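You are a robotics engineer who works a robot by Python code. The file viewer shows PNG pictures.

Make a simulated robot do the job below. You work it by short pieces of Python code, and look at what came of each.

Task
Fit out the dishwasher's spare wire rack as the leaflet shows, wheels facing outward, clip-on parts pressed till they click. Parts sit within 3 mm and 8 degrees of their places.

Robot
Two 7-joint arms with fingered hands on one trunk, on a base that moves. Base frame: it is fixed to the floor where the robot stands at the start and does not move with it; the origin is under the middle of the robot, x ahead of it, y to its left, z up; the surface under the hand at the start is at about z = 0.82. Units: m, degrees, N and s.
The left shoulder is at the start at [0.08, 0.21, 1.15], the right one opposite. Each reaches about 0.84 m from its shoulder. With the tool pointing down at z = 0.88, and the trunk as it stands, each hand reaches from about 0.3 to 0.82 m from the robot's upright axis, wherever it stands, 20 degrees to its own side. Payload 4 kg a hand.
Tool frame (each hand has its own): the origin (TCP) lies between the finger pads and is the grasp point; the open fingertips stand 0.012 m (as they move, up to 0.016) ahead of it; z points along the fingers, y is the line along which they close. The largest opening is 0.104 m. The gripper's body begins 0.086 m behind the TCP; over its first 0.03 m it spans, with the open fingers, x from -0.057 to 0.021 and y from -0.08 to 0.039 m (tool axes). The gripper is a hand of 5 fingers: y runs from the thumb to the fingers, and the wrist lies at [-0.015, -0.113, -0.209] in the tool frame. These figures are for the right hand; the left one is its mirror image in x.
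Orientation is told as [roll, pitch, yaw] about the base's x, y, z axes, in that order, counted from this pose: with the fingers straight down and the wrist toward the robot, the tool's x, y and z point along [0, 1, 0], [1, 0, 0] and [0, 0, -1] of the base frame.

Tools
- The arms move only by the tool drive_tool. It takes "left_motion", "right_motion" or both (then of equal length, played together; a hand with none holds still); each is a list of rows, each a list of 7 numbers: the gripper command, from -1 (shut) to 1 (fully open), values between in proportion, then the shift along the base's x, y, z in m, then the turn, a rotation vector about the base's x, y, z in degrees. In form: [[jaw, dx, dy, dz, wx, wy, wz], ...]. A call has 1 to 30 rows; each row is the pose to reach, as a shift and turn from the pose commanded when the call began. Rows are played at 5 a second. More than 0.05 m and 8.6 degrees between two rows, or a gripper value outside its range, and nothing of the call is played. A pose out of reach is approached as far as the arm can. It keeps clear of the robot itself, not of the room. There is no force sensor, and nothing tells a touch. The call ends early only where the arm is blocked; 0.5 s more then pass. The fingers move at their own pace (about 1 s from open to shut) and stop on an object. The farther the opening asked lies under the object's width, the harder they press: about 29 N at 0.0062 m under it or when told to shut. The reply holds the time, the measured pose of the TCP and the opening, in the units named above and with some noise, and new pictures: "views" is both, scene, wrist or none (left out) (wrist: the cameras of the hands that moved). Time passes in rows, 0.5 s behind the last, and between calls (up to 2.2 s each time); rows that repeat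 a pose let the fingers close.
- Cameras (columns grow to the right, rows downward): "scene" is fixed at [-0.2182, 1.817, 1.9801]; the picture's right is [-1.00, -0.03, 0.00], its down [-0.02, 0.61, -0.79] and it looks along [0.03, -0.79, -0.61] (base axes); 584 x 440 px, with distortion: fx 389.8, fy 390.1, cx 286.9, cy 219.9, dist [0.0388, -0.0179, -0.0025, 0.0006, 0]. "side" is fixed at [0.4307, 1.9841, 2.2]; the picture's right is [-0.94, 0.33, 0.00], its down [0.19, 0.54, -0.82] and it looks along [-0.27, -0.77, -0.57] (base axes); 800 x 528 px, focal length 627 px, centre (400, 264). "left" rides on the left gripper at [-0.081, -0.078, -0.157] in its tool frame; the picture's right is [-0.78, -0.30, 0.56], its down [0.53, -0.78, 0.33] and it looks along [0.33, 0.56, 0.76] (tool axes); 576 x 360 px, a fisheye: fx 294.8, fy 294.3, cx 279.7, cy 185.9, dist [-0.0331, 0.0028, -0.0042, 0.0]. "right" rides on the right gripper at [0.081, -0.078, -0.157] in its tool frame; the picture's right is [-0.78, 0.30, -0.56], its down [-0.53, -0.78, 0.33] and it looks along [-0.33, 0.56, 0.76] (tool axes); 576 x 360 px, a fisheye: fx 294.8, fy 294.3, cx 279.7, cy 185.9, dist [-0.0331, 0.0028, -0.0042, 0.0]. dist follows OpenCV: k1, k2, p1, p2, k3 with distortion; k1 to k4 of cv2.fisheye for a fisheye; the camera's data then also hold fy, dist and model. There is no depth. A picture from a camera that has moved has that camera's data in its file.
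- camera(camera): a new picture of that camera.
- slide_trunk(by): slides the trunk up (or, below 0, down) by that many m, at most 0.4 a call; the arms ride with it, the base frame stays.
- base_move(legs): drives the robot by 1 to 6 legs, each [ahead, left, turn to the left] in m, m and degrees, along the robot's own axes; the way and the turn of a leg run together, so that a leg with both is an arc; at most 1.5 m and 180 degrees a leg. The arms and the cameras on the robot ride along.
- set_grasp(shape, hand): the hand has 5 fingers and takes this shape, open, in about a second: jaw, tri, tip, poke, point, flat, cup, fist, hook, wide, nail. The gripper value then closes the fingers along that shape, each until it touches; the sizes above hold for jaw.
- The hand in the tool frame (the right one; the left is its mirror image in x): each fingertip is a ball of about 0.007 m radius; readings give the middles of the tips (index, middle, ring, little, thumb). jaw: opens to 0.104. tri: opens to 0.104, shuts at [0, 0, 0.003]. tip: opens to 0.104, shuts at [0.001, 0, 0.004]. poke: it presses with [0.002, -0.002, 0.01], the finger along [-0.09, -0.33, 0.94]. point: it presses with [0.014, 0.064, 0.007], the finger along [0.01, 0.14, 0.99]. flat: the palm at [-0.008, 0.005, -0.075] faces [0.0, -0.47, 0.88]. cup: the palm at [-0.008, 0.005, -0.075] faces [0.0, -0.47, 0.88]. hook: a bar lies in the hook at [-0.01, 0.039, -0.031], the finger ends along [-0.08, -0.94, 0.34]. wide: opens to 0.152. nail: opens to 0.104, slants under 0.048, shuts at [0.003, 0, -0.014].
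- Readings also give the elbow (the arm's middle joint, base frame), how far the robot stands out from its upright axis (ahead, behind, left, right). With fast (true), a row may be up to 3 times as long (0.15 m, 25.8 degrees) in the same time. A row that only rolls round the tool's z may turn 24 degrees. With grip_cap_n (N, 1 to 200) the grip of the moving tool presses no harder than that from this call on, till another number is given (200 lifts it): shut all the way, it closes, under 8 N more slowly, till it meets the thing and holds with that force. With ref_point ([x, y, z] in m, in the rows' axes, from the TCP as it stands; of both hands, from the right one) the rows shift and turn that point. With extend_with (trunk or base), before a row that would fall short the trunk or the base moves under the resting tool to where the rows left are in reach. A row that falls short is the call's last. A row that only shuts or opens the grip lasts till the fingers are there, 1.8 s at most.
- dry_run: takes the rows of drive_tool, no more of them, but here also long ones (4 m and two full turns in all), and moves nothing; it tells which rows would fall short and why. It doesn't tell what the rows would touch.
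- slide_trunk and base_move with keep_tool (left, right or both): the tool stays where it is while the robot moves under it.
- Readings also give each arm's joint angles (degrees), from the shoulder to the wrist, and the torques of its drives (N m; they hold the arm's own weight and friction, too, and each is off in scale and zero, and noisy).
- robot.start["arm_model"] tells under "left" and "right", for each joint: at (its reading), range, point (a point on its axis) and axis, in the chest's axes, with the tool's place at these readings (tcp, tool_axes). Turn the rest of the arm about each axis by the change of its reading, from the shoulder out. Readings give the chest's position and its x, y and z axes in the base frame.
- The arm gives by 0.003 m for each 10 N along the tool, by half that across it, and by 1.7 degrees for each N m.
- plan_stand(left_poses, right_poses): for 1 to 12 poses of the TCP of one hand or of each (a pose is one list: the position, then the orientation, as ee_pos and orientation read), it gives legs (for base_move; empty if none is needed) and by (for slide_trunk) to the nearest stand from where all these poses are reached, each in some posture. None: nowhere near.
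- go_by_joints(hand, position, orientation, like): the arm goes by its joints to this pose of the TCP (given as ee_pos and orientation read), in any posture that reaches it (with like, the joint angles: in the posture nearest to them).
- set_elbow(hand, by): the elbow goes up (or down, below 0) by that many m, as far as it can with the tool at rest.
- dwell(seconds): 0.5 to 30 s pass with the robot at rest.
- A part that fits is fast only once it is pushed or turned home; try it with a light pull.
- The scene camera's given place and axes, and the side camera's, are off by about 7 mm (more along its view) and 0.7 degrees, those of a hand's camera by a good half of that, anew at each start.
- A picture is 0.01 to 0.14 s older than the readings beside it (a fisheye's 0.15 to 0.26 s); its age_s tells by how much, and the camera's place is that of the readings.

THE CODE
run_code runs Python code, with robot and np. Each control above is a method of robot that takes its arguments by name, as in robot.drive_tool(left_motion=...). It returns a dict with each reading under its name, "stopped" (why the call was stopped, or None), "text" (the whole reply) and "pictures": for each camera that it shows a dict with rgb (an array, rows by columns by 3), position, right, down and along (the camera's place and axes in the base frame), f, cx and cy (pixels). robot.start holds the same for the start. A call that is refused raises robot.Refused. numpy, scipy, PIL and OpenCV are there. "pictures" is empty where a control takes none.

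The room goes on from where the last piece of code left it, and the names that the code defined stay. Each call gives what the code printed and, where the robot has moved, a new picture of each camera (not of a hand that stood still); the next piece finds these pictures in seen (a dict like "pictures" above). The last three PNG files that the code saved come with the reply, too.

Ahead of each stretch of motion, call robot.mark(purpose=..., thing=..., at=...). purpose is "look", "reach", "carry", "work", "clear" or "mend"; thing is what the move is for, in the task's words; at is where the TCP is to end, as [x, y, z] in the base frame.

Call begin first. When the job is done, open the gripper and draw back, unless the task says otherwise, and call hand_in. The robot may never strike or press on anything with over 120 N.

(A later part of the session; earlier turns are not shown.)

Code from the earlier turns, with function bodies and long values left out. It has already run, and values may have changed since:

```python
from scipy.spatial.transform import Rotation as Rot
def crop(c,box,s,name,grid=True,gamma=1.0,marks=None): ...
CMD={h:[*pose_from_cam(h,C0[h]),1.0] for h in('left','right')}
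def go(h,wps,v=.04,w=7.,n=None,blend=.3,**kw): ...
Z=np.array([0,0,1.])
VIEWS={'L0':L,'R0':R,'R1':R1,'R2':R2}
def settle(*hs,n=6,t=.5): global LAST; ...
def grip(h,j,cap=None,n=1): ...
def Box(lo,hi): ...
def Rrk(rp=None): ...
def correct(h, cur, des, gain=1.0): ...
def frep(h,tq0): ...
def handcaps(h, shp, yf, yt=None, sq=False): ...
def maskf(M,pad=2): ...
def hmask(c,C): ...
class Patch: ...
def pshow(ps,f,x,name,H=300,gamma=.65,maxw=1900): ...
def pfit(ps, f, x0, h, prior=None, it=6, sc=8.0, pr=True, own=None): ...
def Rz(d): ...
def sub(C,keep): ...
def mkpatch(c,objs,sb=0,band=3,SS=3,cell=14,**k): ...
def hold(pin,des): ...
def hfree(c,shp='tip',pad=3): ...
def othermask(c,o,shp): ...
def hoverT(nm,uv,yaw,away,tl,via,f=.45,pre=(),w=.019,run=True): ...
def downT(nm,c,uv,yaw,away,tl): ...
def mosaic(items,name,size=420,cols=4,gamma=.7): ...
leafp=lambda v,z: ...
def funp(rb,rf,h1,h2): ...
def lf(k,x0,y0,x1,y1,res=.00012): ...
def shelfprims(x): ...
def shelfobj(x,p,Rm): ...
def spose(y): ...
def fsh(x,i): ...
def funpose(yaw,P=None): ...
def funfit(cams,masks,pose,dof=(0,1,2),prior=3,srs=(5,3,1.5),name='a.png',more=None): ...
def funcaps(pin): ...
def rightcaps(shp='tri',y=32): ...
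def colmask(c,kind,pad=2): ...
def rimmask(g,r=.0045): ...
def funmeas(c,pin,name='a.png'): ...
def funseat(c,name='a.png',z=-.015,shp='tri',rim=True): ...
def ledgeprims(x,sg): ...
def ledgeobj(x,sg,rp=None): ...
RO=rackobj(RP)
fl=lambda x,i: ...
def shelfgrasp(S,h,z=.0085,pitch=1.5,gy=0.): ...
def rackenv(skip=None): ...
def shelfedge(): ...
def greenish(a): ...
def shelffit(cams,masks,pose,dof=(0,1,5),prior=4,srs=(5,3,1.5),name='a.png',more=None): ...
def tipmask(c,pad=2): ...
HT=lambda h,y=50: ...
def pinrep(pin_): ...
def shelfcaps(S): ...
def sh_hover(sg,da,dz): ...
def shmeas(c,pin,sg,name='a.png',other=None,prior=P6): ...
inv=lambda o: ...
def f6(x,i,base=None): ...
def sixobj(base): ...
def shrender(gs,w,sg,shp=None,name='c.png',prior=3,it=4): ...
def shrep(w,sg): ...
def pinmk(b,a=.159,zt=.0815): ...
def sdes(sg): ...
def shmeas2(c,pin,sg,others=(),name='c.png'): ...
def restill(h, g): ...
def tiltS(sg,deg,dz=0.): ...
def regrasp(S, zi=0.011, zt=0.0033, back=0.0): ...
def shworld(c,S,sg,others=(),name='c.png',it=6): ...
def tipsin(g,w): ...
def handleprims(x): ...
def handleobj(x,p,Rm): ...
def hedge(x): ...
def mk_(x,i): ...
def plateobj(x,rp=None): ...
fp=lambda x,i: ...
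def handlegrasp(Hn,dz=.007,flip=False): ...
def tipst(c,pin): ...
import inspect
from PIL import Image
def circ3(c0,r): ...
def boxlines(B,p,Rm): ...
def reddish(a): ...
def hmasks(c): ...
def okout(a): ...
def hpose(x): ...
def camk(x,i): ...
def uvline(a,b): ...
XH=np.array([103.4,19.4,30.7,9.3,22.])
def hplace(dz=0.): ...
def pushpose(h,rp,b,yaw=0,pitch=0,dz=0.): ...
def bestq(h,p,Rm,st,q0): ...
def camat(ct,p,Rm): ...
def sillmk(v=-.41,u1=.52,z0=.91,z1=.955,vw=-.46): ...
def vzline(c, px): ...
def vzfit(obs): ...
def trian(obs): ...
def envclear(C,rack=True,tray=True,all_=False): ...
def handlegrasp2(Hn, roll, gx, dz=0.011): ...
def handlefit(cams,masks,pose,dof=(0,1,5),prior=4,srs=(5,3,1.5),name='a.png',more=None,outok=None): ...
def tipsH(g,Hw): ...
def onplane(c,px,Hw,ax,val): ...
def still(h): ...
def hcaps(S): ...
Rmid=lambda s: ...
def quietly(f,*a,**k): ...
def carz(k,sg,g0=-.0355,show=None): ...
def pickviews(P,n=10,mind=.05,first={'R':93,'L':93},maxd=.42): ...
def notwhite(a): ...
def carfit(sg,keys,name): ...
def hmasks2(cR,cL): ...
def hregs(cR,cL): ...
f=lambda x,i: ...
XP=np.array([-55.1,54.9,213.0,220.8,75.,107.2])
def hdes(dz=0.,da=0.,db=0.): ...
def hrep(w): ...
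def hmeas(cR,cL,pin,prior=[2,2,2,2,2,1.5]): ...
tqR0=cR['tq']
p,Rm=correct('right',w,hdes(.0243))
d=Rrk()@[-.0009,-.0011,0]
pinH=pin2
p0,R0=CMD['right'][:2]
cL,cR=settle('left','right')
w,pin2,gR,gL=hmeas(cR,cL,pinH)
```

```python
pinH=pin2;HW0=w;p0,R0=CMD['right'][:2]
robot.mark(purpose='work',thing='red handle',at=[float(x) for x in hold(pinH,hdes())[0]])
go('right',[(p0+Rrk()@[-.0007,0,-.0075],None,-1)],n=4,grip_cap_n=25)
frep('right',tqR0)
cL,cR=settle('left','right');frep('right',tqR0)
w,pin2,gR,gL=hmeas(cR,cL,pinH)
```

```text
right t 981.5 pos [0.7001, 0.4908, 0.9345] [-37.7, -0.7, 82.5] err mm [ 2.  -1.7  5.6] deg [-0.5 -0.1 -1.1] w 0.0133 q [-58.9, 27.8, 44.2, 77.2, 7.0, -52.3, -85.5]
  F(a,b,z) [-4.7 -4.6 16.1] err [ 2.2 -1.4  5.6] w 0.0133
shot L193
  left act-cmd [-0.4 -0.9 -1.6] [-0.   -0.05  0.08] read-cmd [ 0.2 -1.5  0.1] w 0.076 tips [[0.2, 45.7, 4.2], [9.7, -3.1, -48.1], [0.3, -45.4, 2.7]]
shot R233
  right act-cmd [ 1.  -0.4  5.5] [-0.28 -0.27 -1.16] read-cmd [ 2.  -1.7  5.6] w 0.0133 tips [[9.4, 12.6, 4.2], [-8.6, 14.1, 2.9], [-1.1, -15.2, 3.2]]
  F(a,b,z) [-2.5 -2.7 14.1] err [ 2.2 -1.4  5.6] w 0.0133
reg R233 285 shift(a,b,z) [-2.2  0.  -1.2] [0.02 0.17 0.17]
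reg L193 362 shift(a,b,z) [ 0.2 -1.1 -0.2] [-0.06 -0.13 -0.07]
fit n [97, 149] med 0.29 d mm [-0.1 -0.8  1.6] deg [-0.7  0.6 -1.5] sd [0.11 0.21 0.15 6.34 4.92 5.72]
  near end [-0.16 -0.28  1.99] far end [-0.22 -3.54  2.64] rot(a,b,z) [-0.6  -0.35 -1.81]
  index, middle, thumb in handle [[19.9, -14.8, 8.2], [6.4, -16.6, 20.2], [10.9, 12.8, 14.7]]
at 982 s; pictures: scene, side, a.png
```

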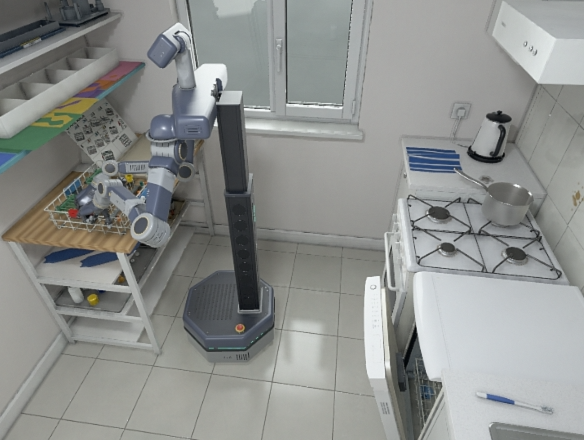

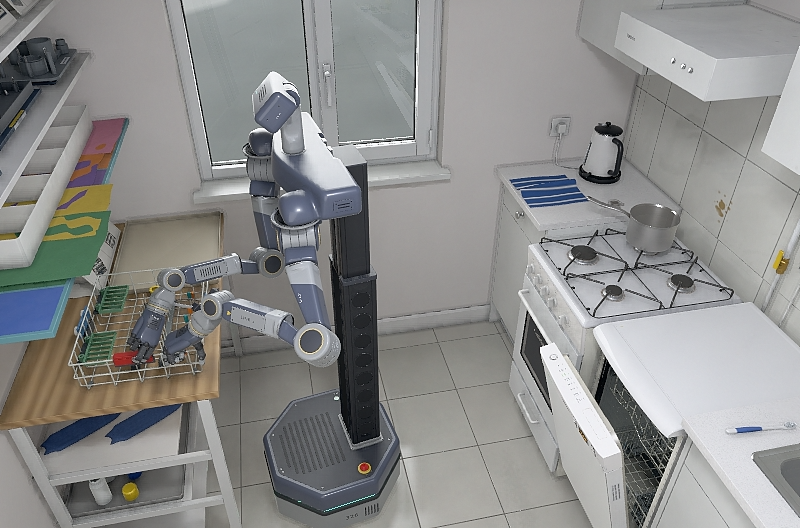

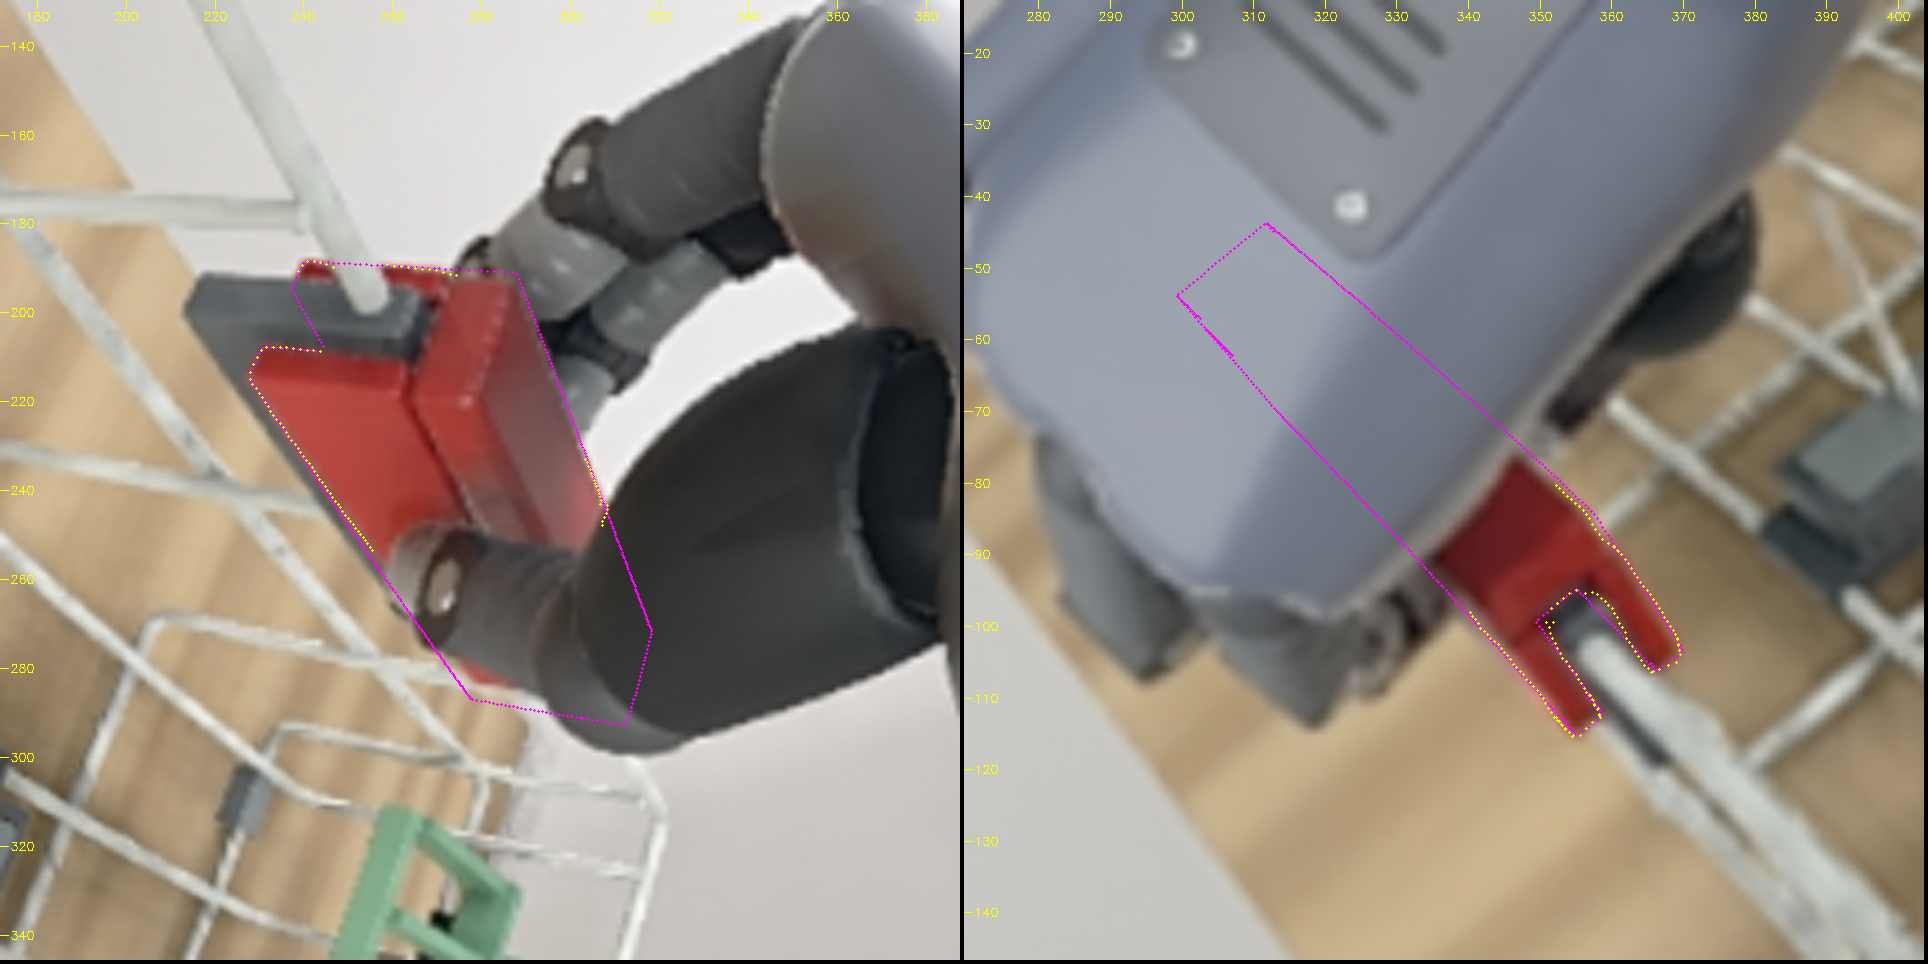

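```python
p0,R0=CMD['right'][:2];cRa,cLa=cR,cL
for k in(1,2):
    go('right',[(p0+Rrk()@[-.0003,-.0003,-.0025]*k,None,-1)],n=1,quiet=True,grip_cap_n=29);frep('right',tqR0)
cL,cR=settle('left','right');frep('right',tqR0)
w,pin2,gR,gL=hmeas(cR,cL,pinH,prior=[2,2,3,1,1,.4])
T=[crop(VIEWS[k],(205,175,305,235),9,'x.png',gamma=.6) for k in('R232',cRa['name'],cR['name'])]+[crop(VIEWS[k],(320,70,420,130),9,'x.png',gamma=.6) for k in('L192',cLa['name'],cL['name'])]
Image.fromarray(np.hstack([np.vstack(T[:3]),np.vstack(T[3:])])).save('b.png')
```

```text
F(a,b,z) [-2.4 -1.7 16.6] err [ 2.3 -1.1  7.6] w 0.0133
  F(a,b,z) [-4.7 -3.4 20. ] err [ 2.8 -0.7 10.2] w 0.0132
shot L194
  left act-cmd [-0.9 -0.8 -1.2] [-0.   -0.08  0.08] read-cmd [-0.2 -1.4  0.3] w 0.076 tips [[0.2, 45.7, 4.2], [9.7, -3.1, -48.1], [0.3, -45.4, 2.7]]
shot R234
  right act-cmd [ 2.5 -0.2  9.6] [-0.13 -0.52 -1.21] read-cmd [ 2.5 -1.1 10.2] w 0.0132 tips [[9.4, 12.6, 4.2], [-9.9, 13.3, 3.4], [-1.1, -15.2, 3.2]]
  F(a,b,z) [-1.8 -1.1 17.6] err [ 2.7 -0.8 10.2] w 0.0132
reg R234 275 shift(a,b,z) [-3.2  0.4 -0.8] [0.07 0.14 0.13]
reg L194 365 shift(a,b,z) [ 0.1 -1.2 -0. ] [-0.02 -0.13 -0.05]
fit n [94, 140] med 0.30 d mm [ 0.1 -0.9  2.1] deg [-0.9  1.  -1.4] sd [0.12 0.25 0.17 6.61 4.92 6.86]
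  near end [-0.15 -0.3   2.02] far end [-0.2  -3.42  2.47] rot(a,b,z) [-0.56 -0.24 -1.73]
  index, middle, thumb in handle [[19.9, -14.9, 7.8], [5.2, -15.9, 20.3], [11.0, 12.7, 14.2]]
at 984 s; pictures: scene, side, a.png, x.png, b.png
```

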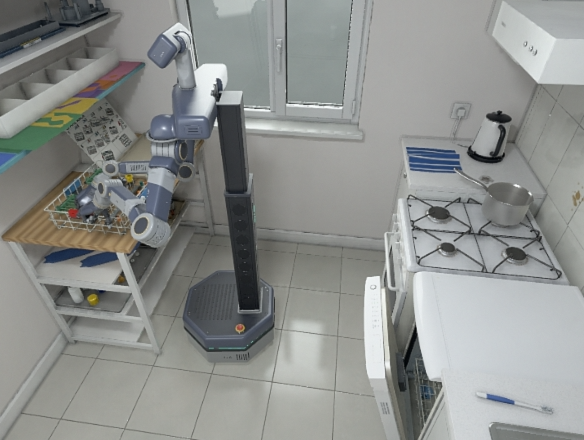

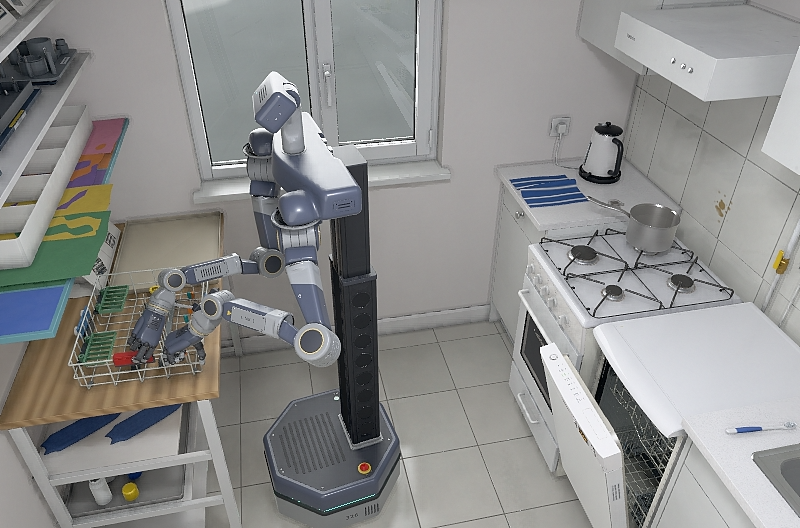

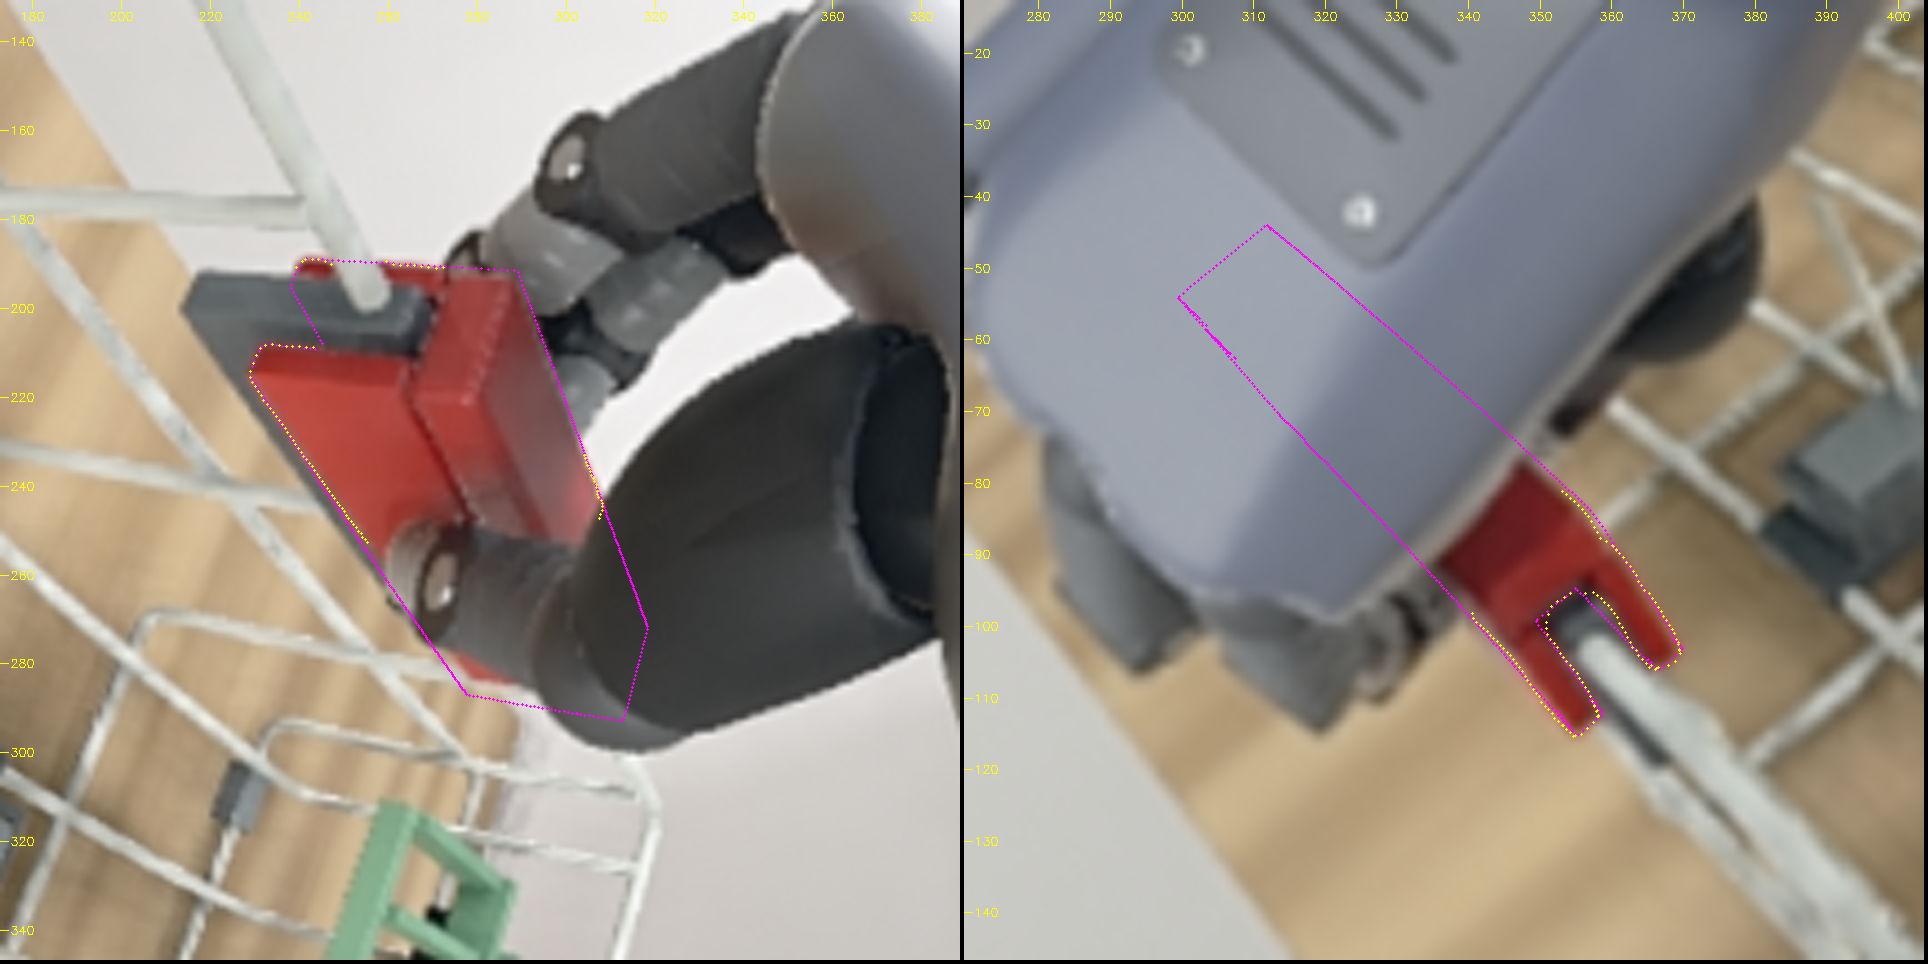

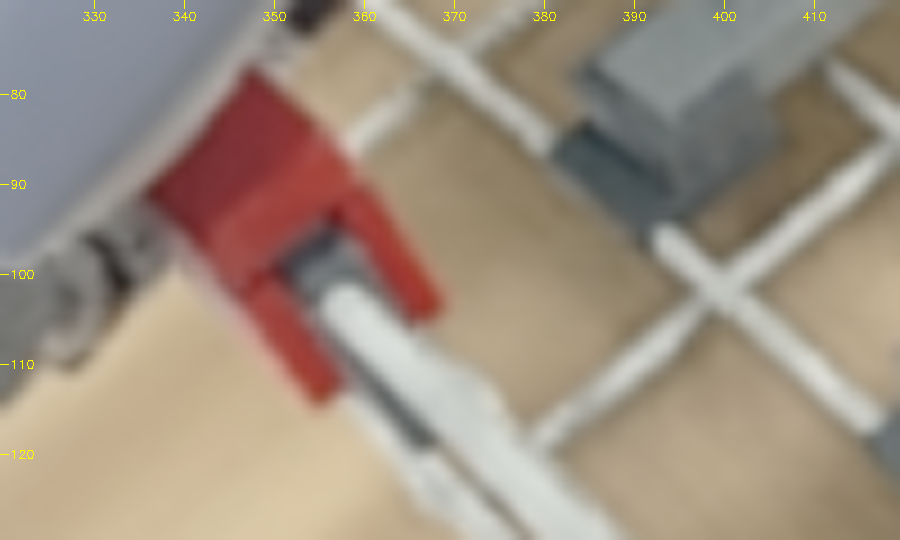

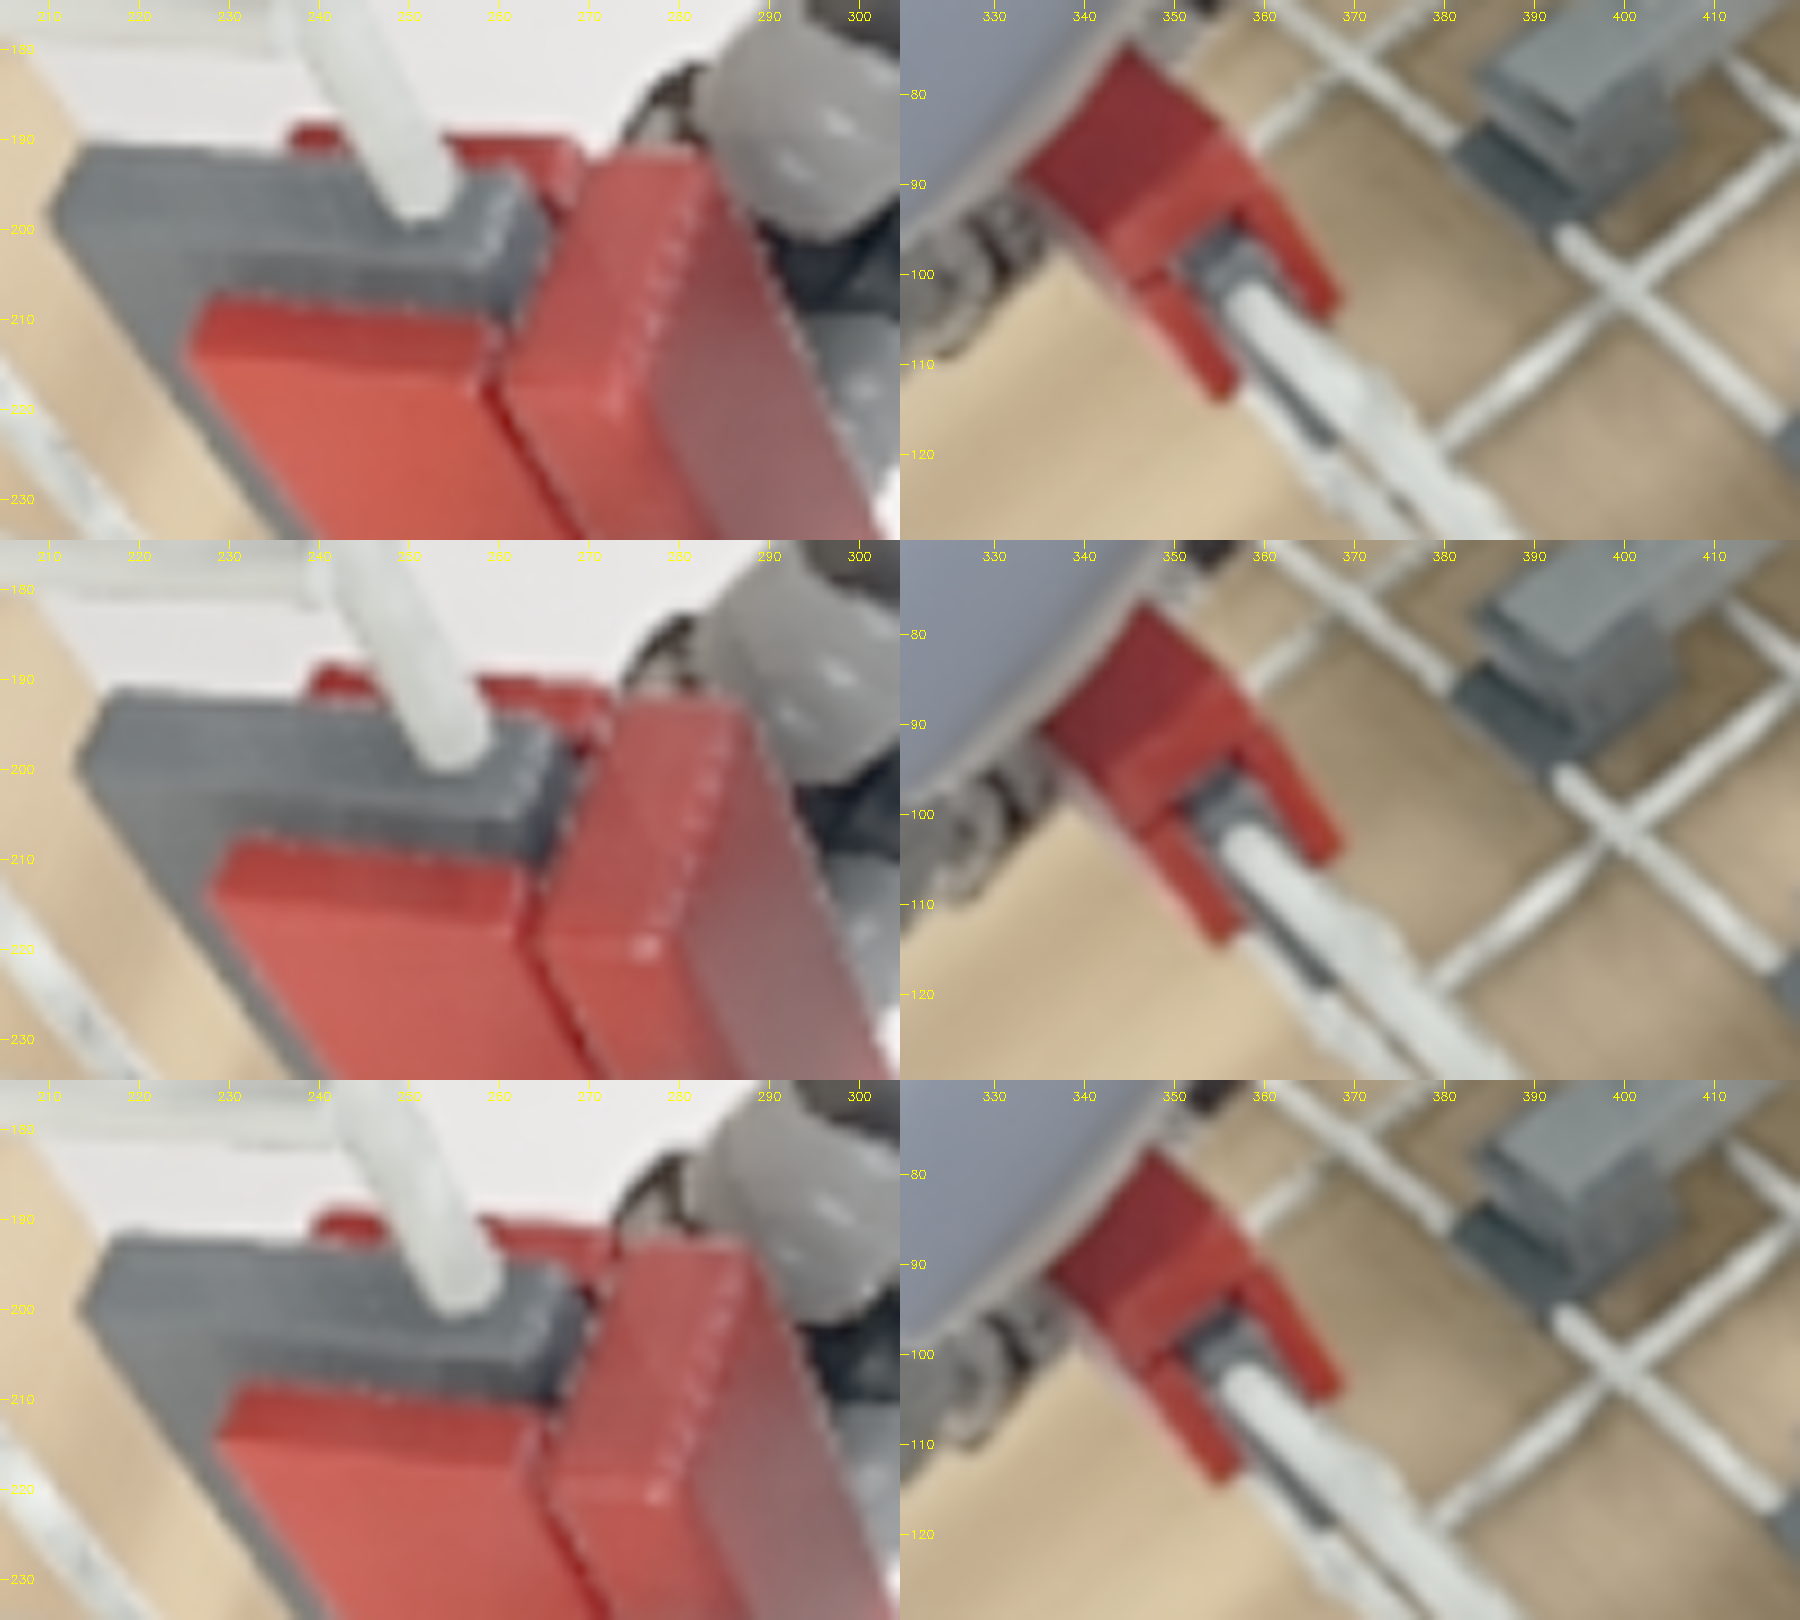

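```python
def hobj(xh_,p,Rm):
    L,W,H,sw,sd=np.array(xh_[:5])*1e-3;xs=np.linspace(-L/2,L/2,4)
    return [(1,[Box([xs[i],-W/2,sd],[xs[i+1],W/2,H]) for i in range(3)],p,Rm),(2,[Box([xs[i],sw/2,0],[xs[i+1],W/2,sd]) for i in range(3)],p,Rm),(3,[Box([xs[i],-W/2,0],[xs[i+1],-sw/2,sd]) for i in range(3)],p,Rm)]
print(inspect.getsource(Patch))
```

```text
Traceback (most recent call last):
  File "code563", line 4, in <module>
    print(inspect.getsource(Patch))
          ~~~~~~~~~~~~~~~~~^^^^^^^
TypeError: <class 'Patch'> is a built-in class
at 984 s; pictures: none, as the robot has not moved
```

```python
def hrender(gs,name='c.png',free_dims=True,it=6):
    def f(x,i):
        D=hdes();Rm=Rrk()@Rot.from_rotvec(np.radians(x[3:6])).as_matrix()@Rz(180);xh_=XH.copy();xh_[4]+=x[6];xh_[2]+=x[7];xh_[3]+=x[8];xh_[1]+=x[9]
        return hobj(xh_,D[0]+Rrk()@(x[:3]*1e-3),Rm)+plateobj(XP+np.r_[x[10],0,x[11],x[12],x[13],x[14]])
    PS=[];x0=np.zeros(15);x0[2]=2
    for g in gs:
        c=VIEWS[g['name']]
        if c['hand']=='right':
            t=c['tips']*1e3;C=handcaps('right','tri',abs(t[0][1]),abs(t[4][1]));M=hmask(c,sub(C,lambda i:C[0][i].startswith('th')));M[:195,272:]=1;M[:235,291:]=1
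        else: M=hfree(c,'tip')[1]|othermask(g,[o for o in gs if o['name'][0]=='R'][0],'tri')
        PS.append(mkpatch(g,f(x0,0),SS=3,band=3,static=[RO],mask=maskf(M,2)))
    x=pfit(PS,f,x0,[.2,.2,.2,.3,.15,.15]+[.2]*9,[1.5,.8,3,1.5,2,.6]+[2,1,.5,.5]+[.7,.5,.5,.7,.7],it=it,pr=2);pshow(PS,f,x,name,H=480)
    print('gap at near end, middle, far end',[round(x[2]+x[6]-x[14]+s*51.7*np.radians(x[4]),2) for s in(1,0,-1)]);return x
xr=hrender([gR,gL])
```

```text
pfit it 4 rms 9.1 x [0.17, -0.03, 1.16, -0.34, 0.3, -0.16, 0.79, 0.43, 0.05, -0.42, -1.1, -0.29, -0.86, 0.65, 1.64] sd [0.1, 0.11, 0.11, 0.19, 0.12, 0.12, 0.14, 0.13, 0.13, 0.08, 0.07, 0.04, 0.05, 0.07, 0.19]
gap at near end, middle, far end [np.float64(0.58), np.float64(0.31), np.float64(0.04)]
at 984 s; pictures: c.png
```

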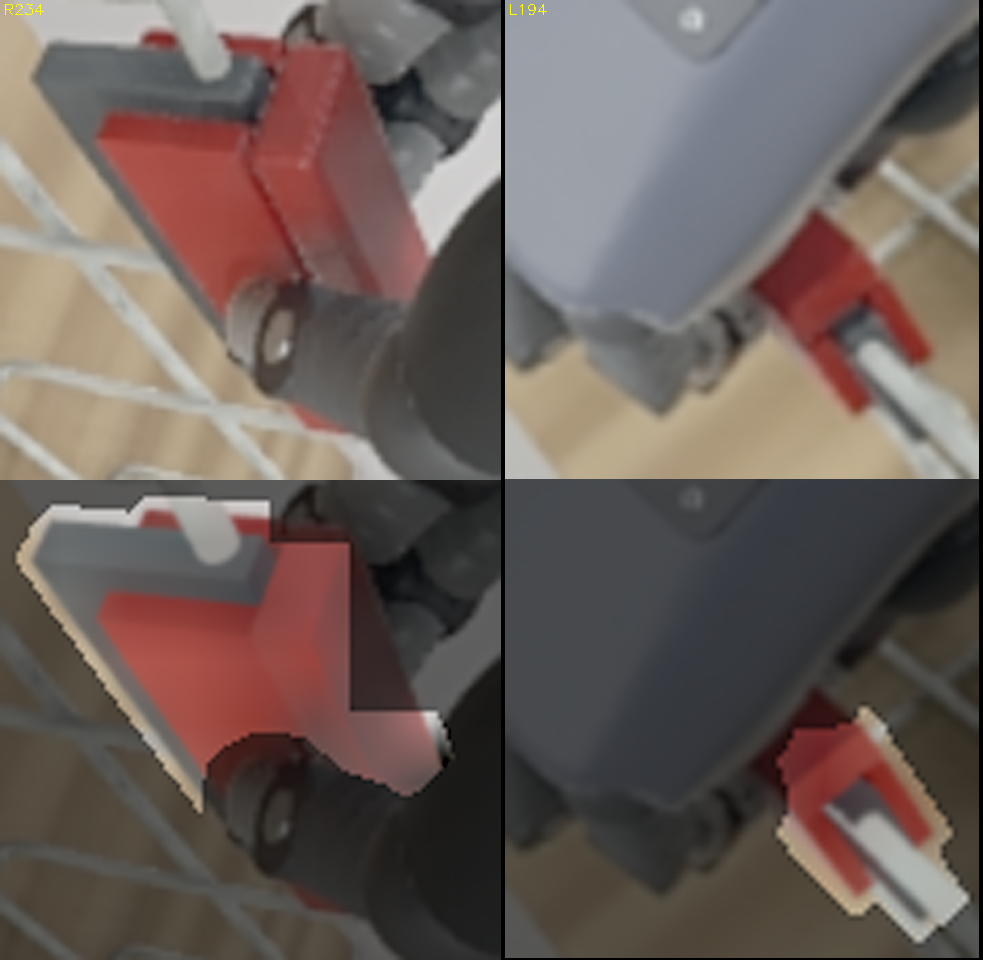

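```python
p0,R0=CMD['right'][:2];cRb,cLb=cR,cL
go('right',[(p0+Rrk()@[-.0005,-.0003,-.006],None,-1)],n=2,quiet=True);frep('right',tqR0)
cR=still('right');cL=still('left')
T=[crop(VIEWS[k],(205,175,305,235),9,'x.png',gamma=.6) for k in(cRb['name'],cR['name'])]+[crop(VIEWS[k],(320,70,420,130),9,'x.png',gamma=.6) for k in(cLb['name'],cL['name'])]
Image.fromarray(np.hstack([np.vstack(T[:2]),np.vstack(T[2:])])).save('b.png')
gR,gL,MR,ML=hregs(cR,cL);xr=hrender([gR,gL])
```

```text
F(a,b,z) [-2.2 -4.2 29.9] err [ 1.2  0.2 14.3] w 0.0131
shot R235
shot L195
reg R235 275 shift(a,b,z) [-2.7 -0.6 -0.3] [-0.01  0.21  0.1 ]
reg L195 352 shift(a,b,z) [-0.2 -0.3 -1. ] [-0.03 -0.1  -0.  ]
pfit it 5 rms 9.3 x [0.12, -0.25, 1.02, -0.81, 0.57, -0.29, 0.48, 0.89, 0.14, -0.38, -1.48, -0.41, -1.13, 0.84, 1.86] sd [0.1, 0.1, 0.11, 0.17, 0.11, 0.12, 0.12, 0.11, 0.13, 0.08, 0.06, 0.04, 0.05, 0.07, 0.16]
gap at near end, middle, far end [np.float64(0.15), np.float64(-0.36), np.float64(-0.87)]
at 984 s; pictures: scene, side, x.png, b.png, c.png
```

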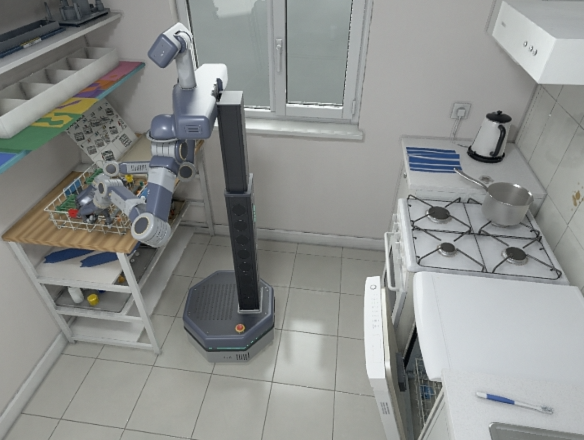

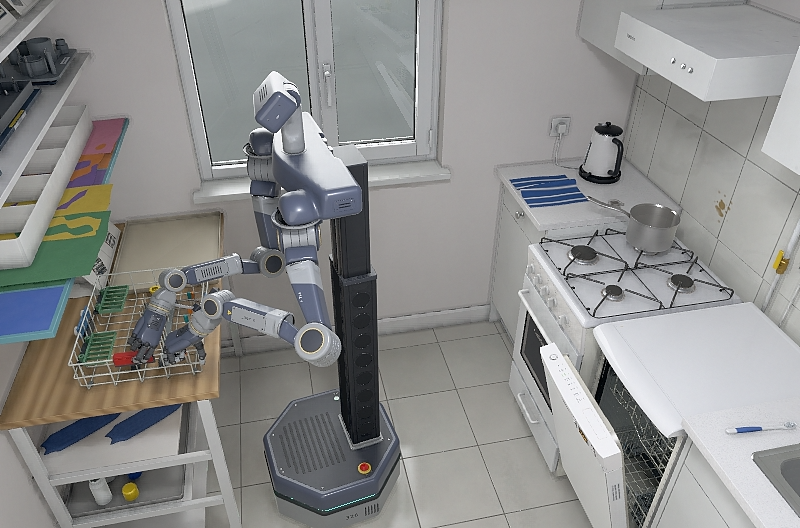

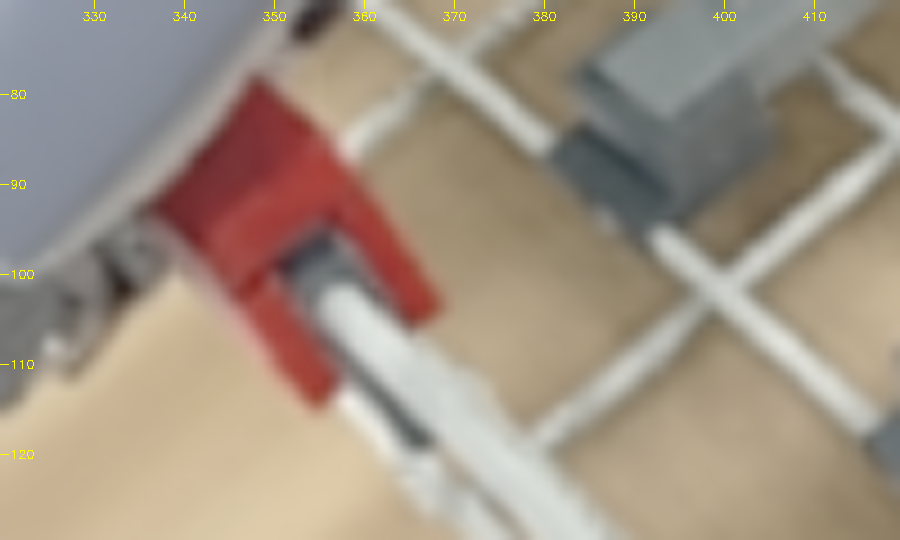

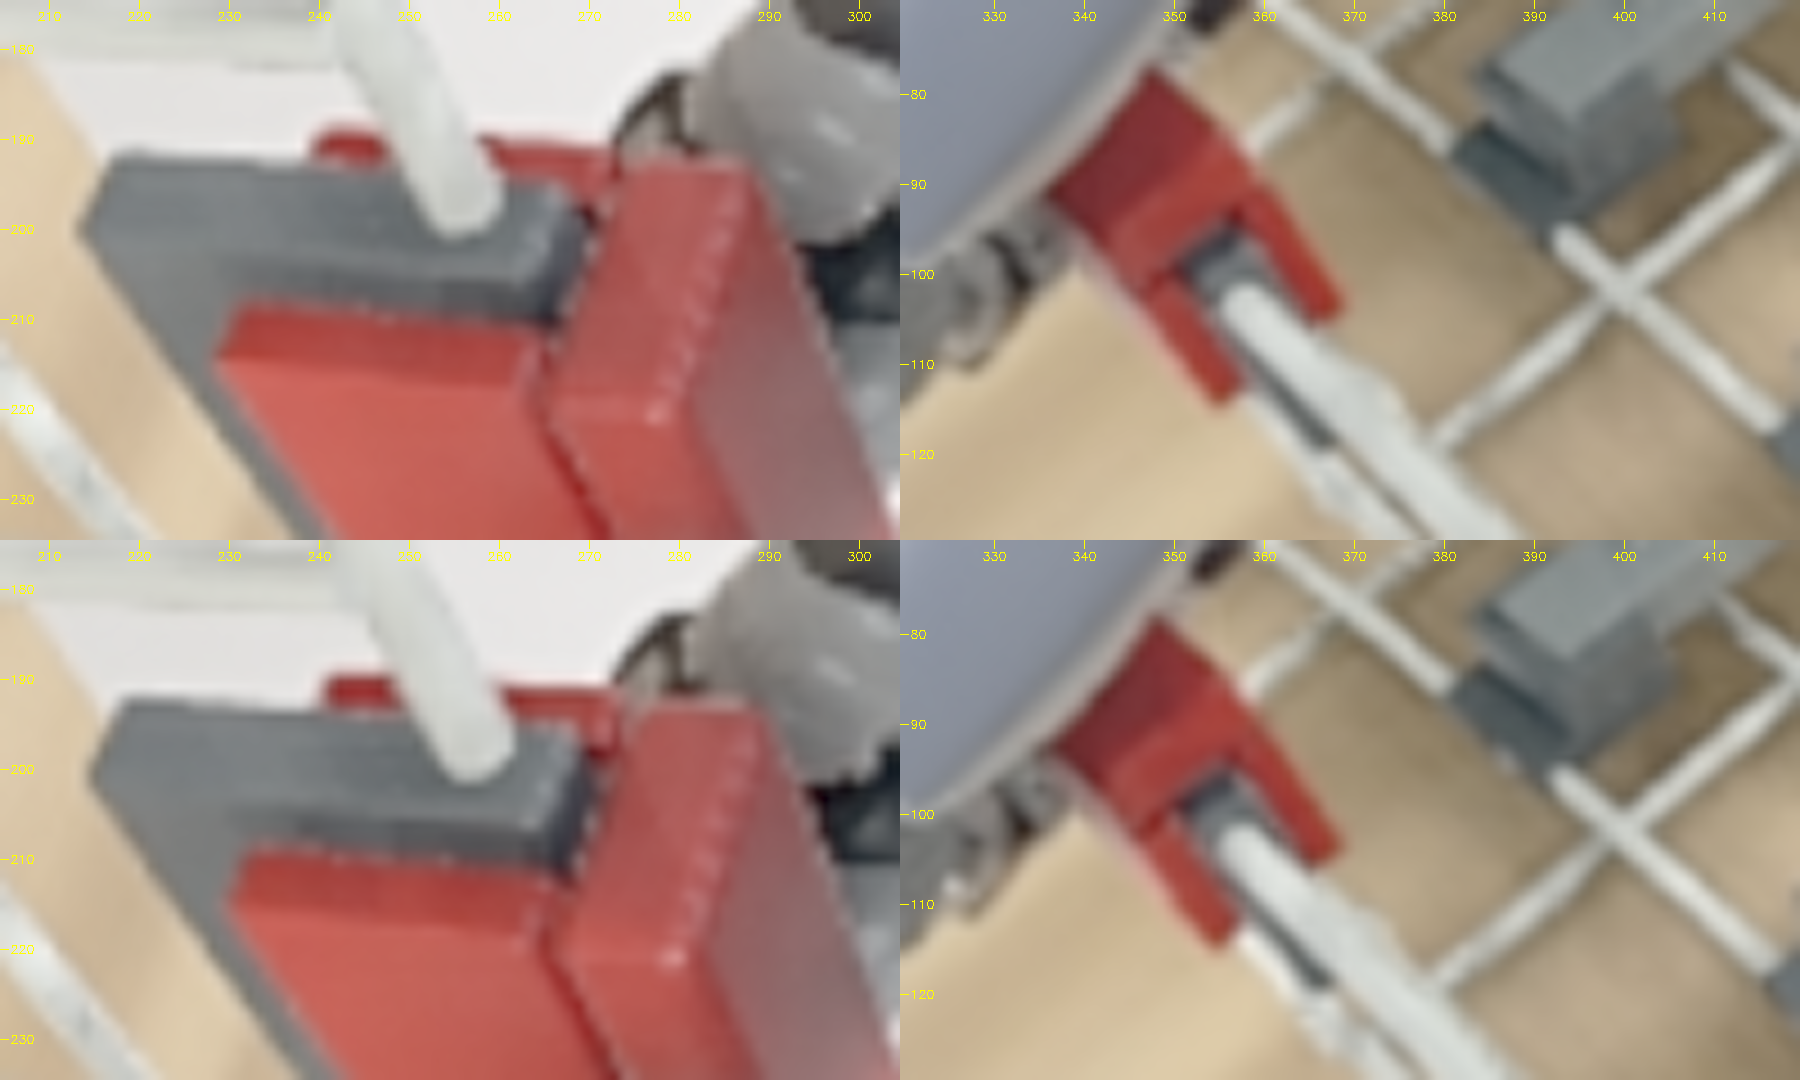

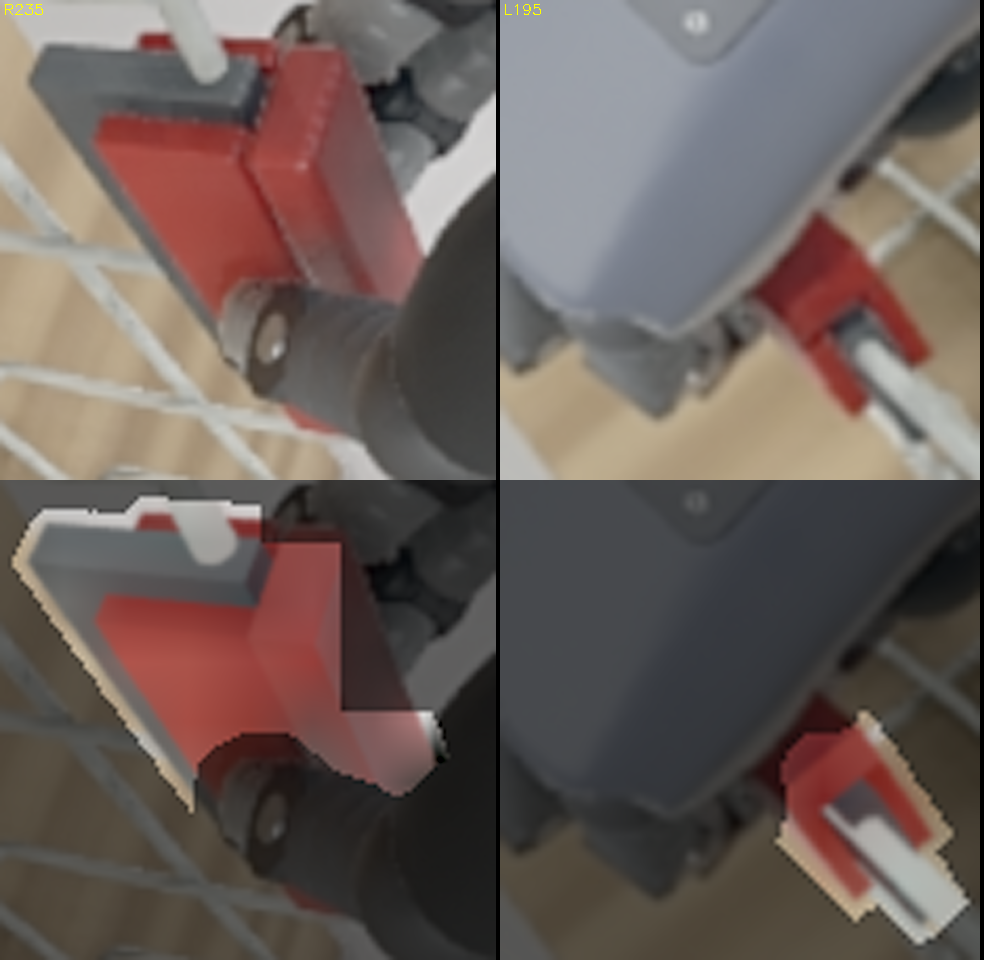

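```python
p0,R0=CMD['right'][:2];cRb,cLb=cR,cL
go('right',[(p0+Rrk()@[.0012,.0006,.0145],None,-1)],n=3,quiet=True);frep('right',tqR0)
grip('right',-1,cap=1.2,n=2);frep('right',tqR0)
cR1=still('right');cL1=still('left')
go('right',[(CMD['right'][0]+Z*.007,None,-1)],n=4);frep('right',tqR0)
cR=still('right');cL=still('left')
T=[crop(VIEWS[k],(205,165,305,245),7,'x.png',gamma=.6) for k in(cR1['name'],cR['name'])]+[crop(VIEWS[k],(320,55,420,135),7,'x.png',gamma=.6) for k in(cL1['name'],cL['name'])]
Image.fromarray(np.hstack([np.vstack(T[:2]),np.vstack(T[2:])])).save('b.png')
```

```text
F(a,b,z) [-3.1 -2.1  8.7] err [0.  0.5 2.4] w 0.0129
right t 985.9 pos [0.6979, 0.4932, 0.9346] [-37.4, -0.5, 82.7] err mm [-0.3  1.   2.2] deg [-0.6  0.3 -0.9] w 0.0144 q [-58.3, 27.9, 43.5, 77.2, 7.2, -52.9, -85.5]
  F(a,b,z) [-3.7 -2.5  8.9] err [-0.4  0.9  2.2] w 0.0144
shot R236
shot L196
right t 987.0 pos [0.6985, 0.4913, 0.9358] [-37.0, -0.3, 82.8] err mm [ 0.3 -0.9 -3.6] deg [-0.8  0.7 -0.7] w 0.0143 q [-58.3, 27.9, 43.4, 77.9, 6.9, -53.9, -85.1]
  F(a,b,z) [ 0.9  2.1 -3.8] err [ 0.4 -0.9 -3.6] w 0.0143
shot R237
shot L197
at 987 s; pictures: scene, side, x.png, b.png
```

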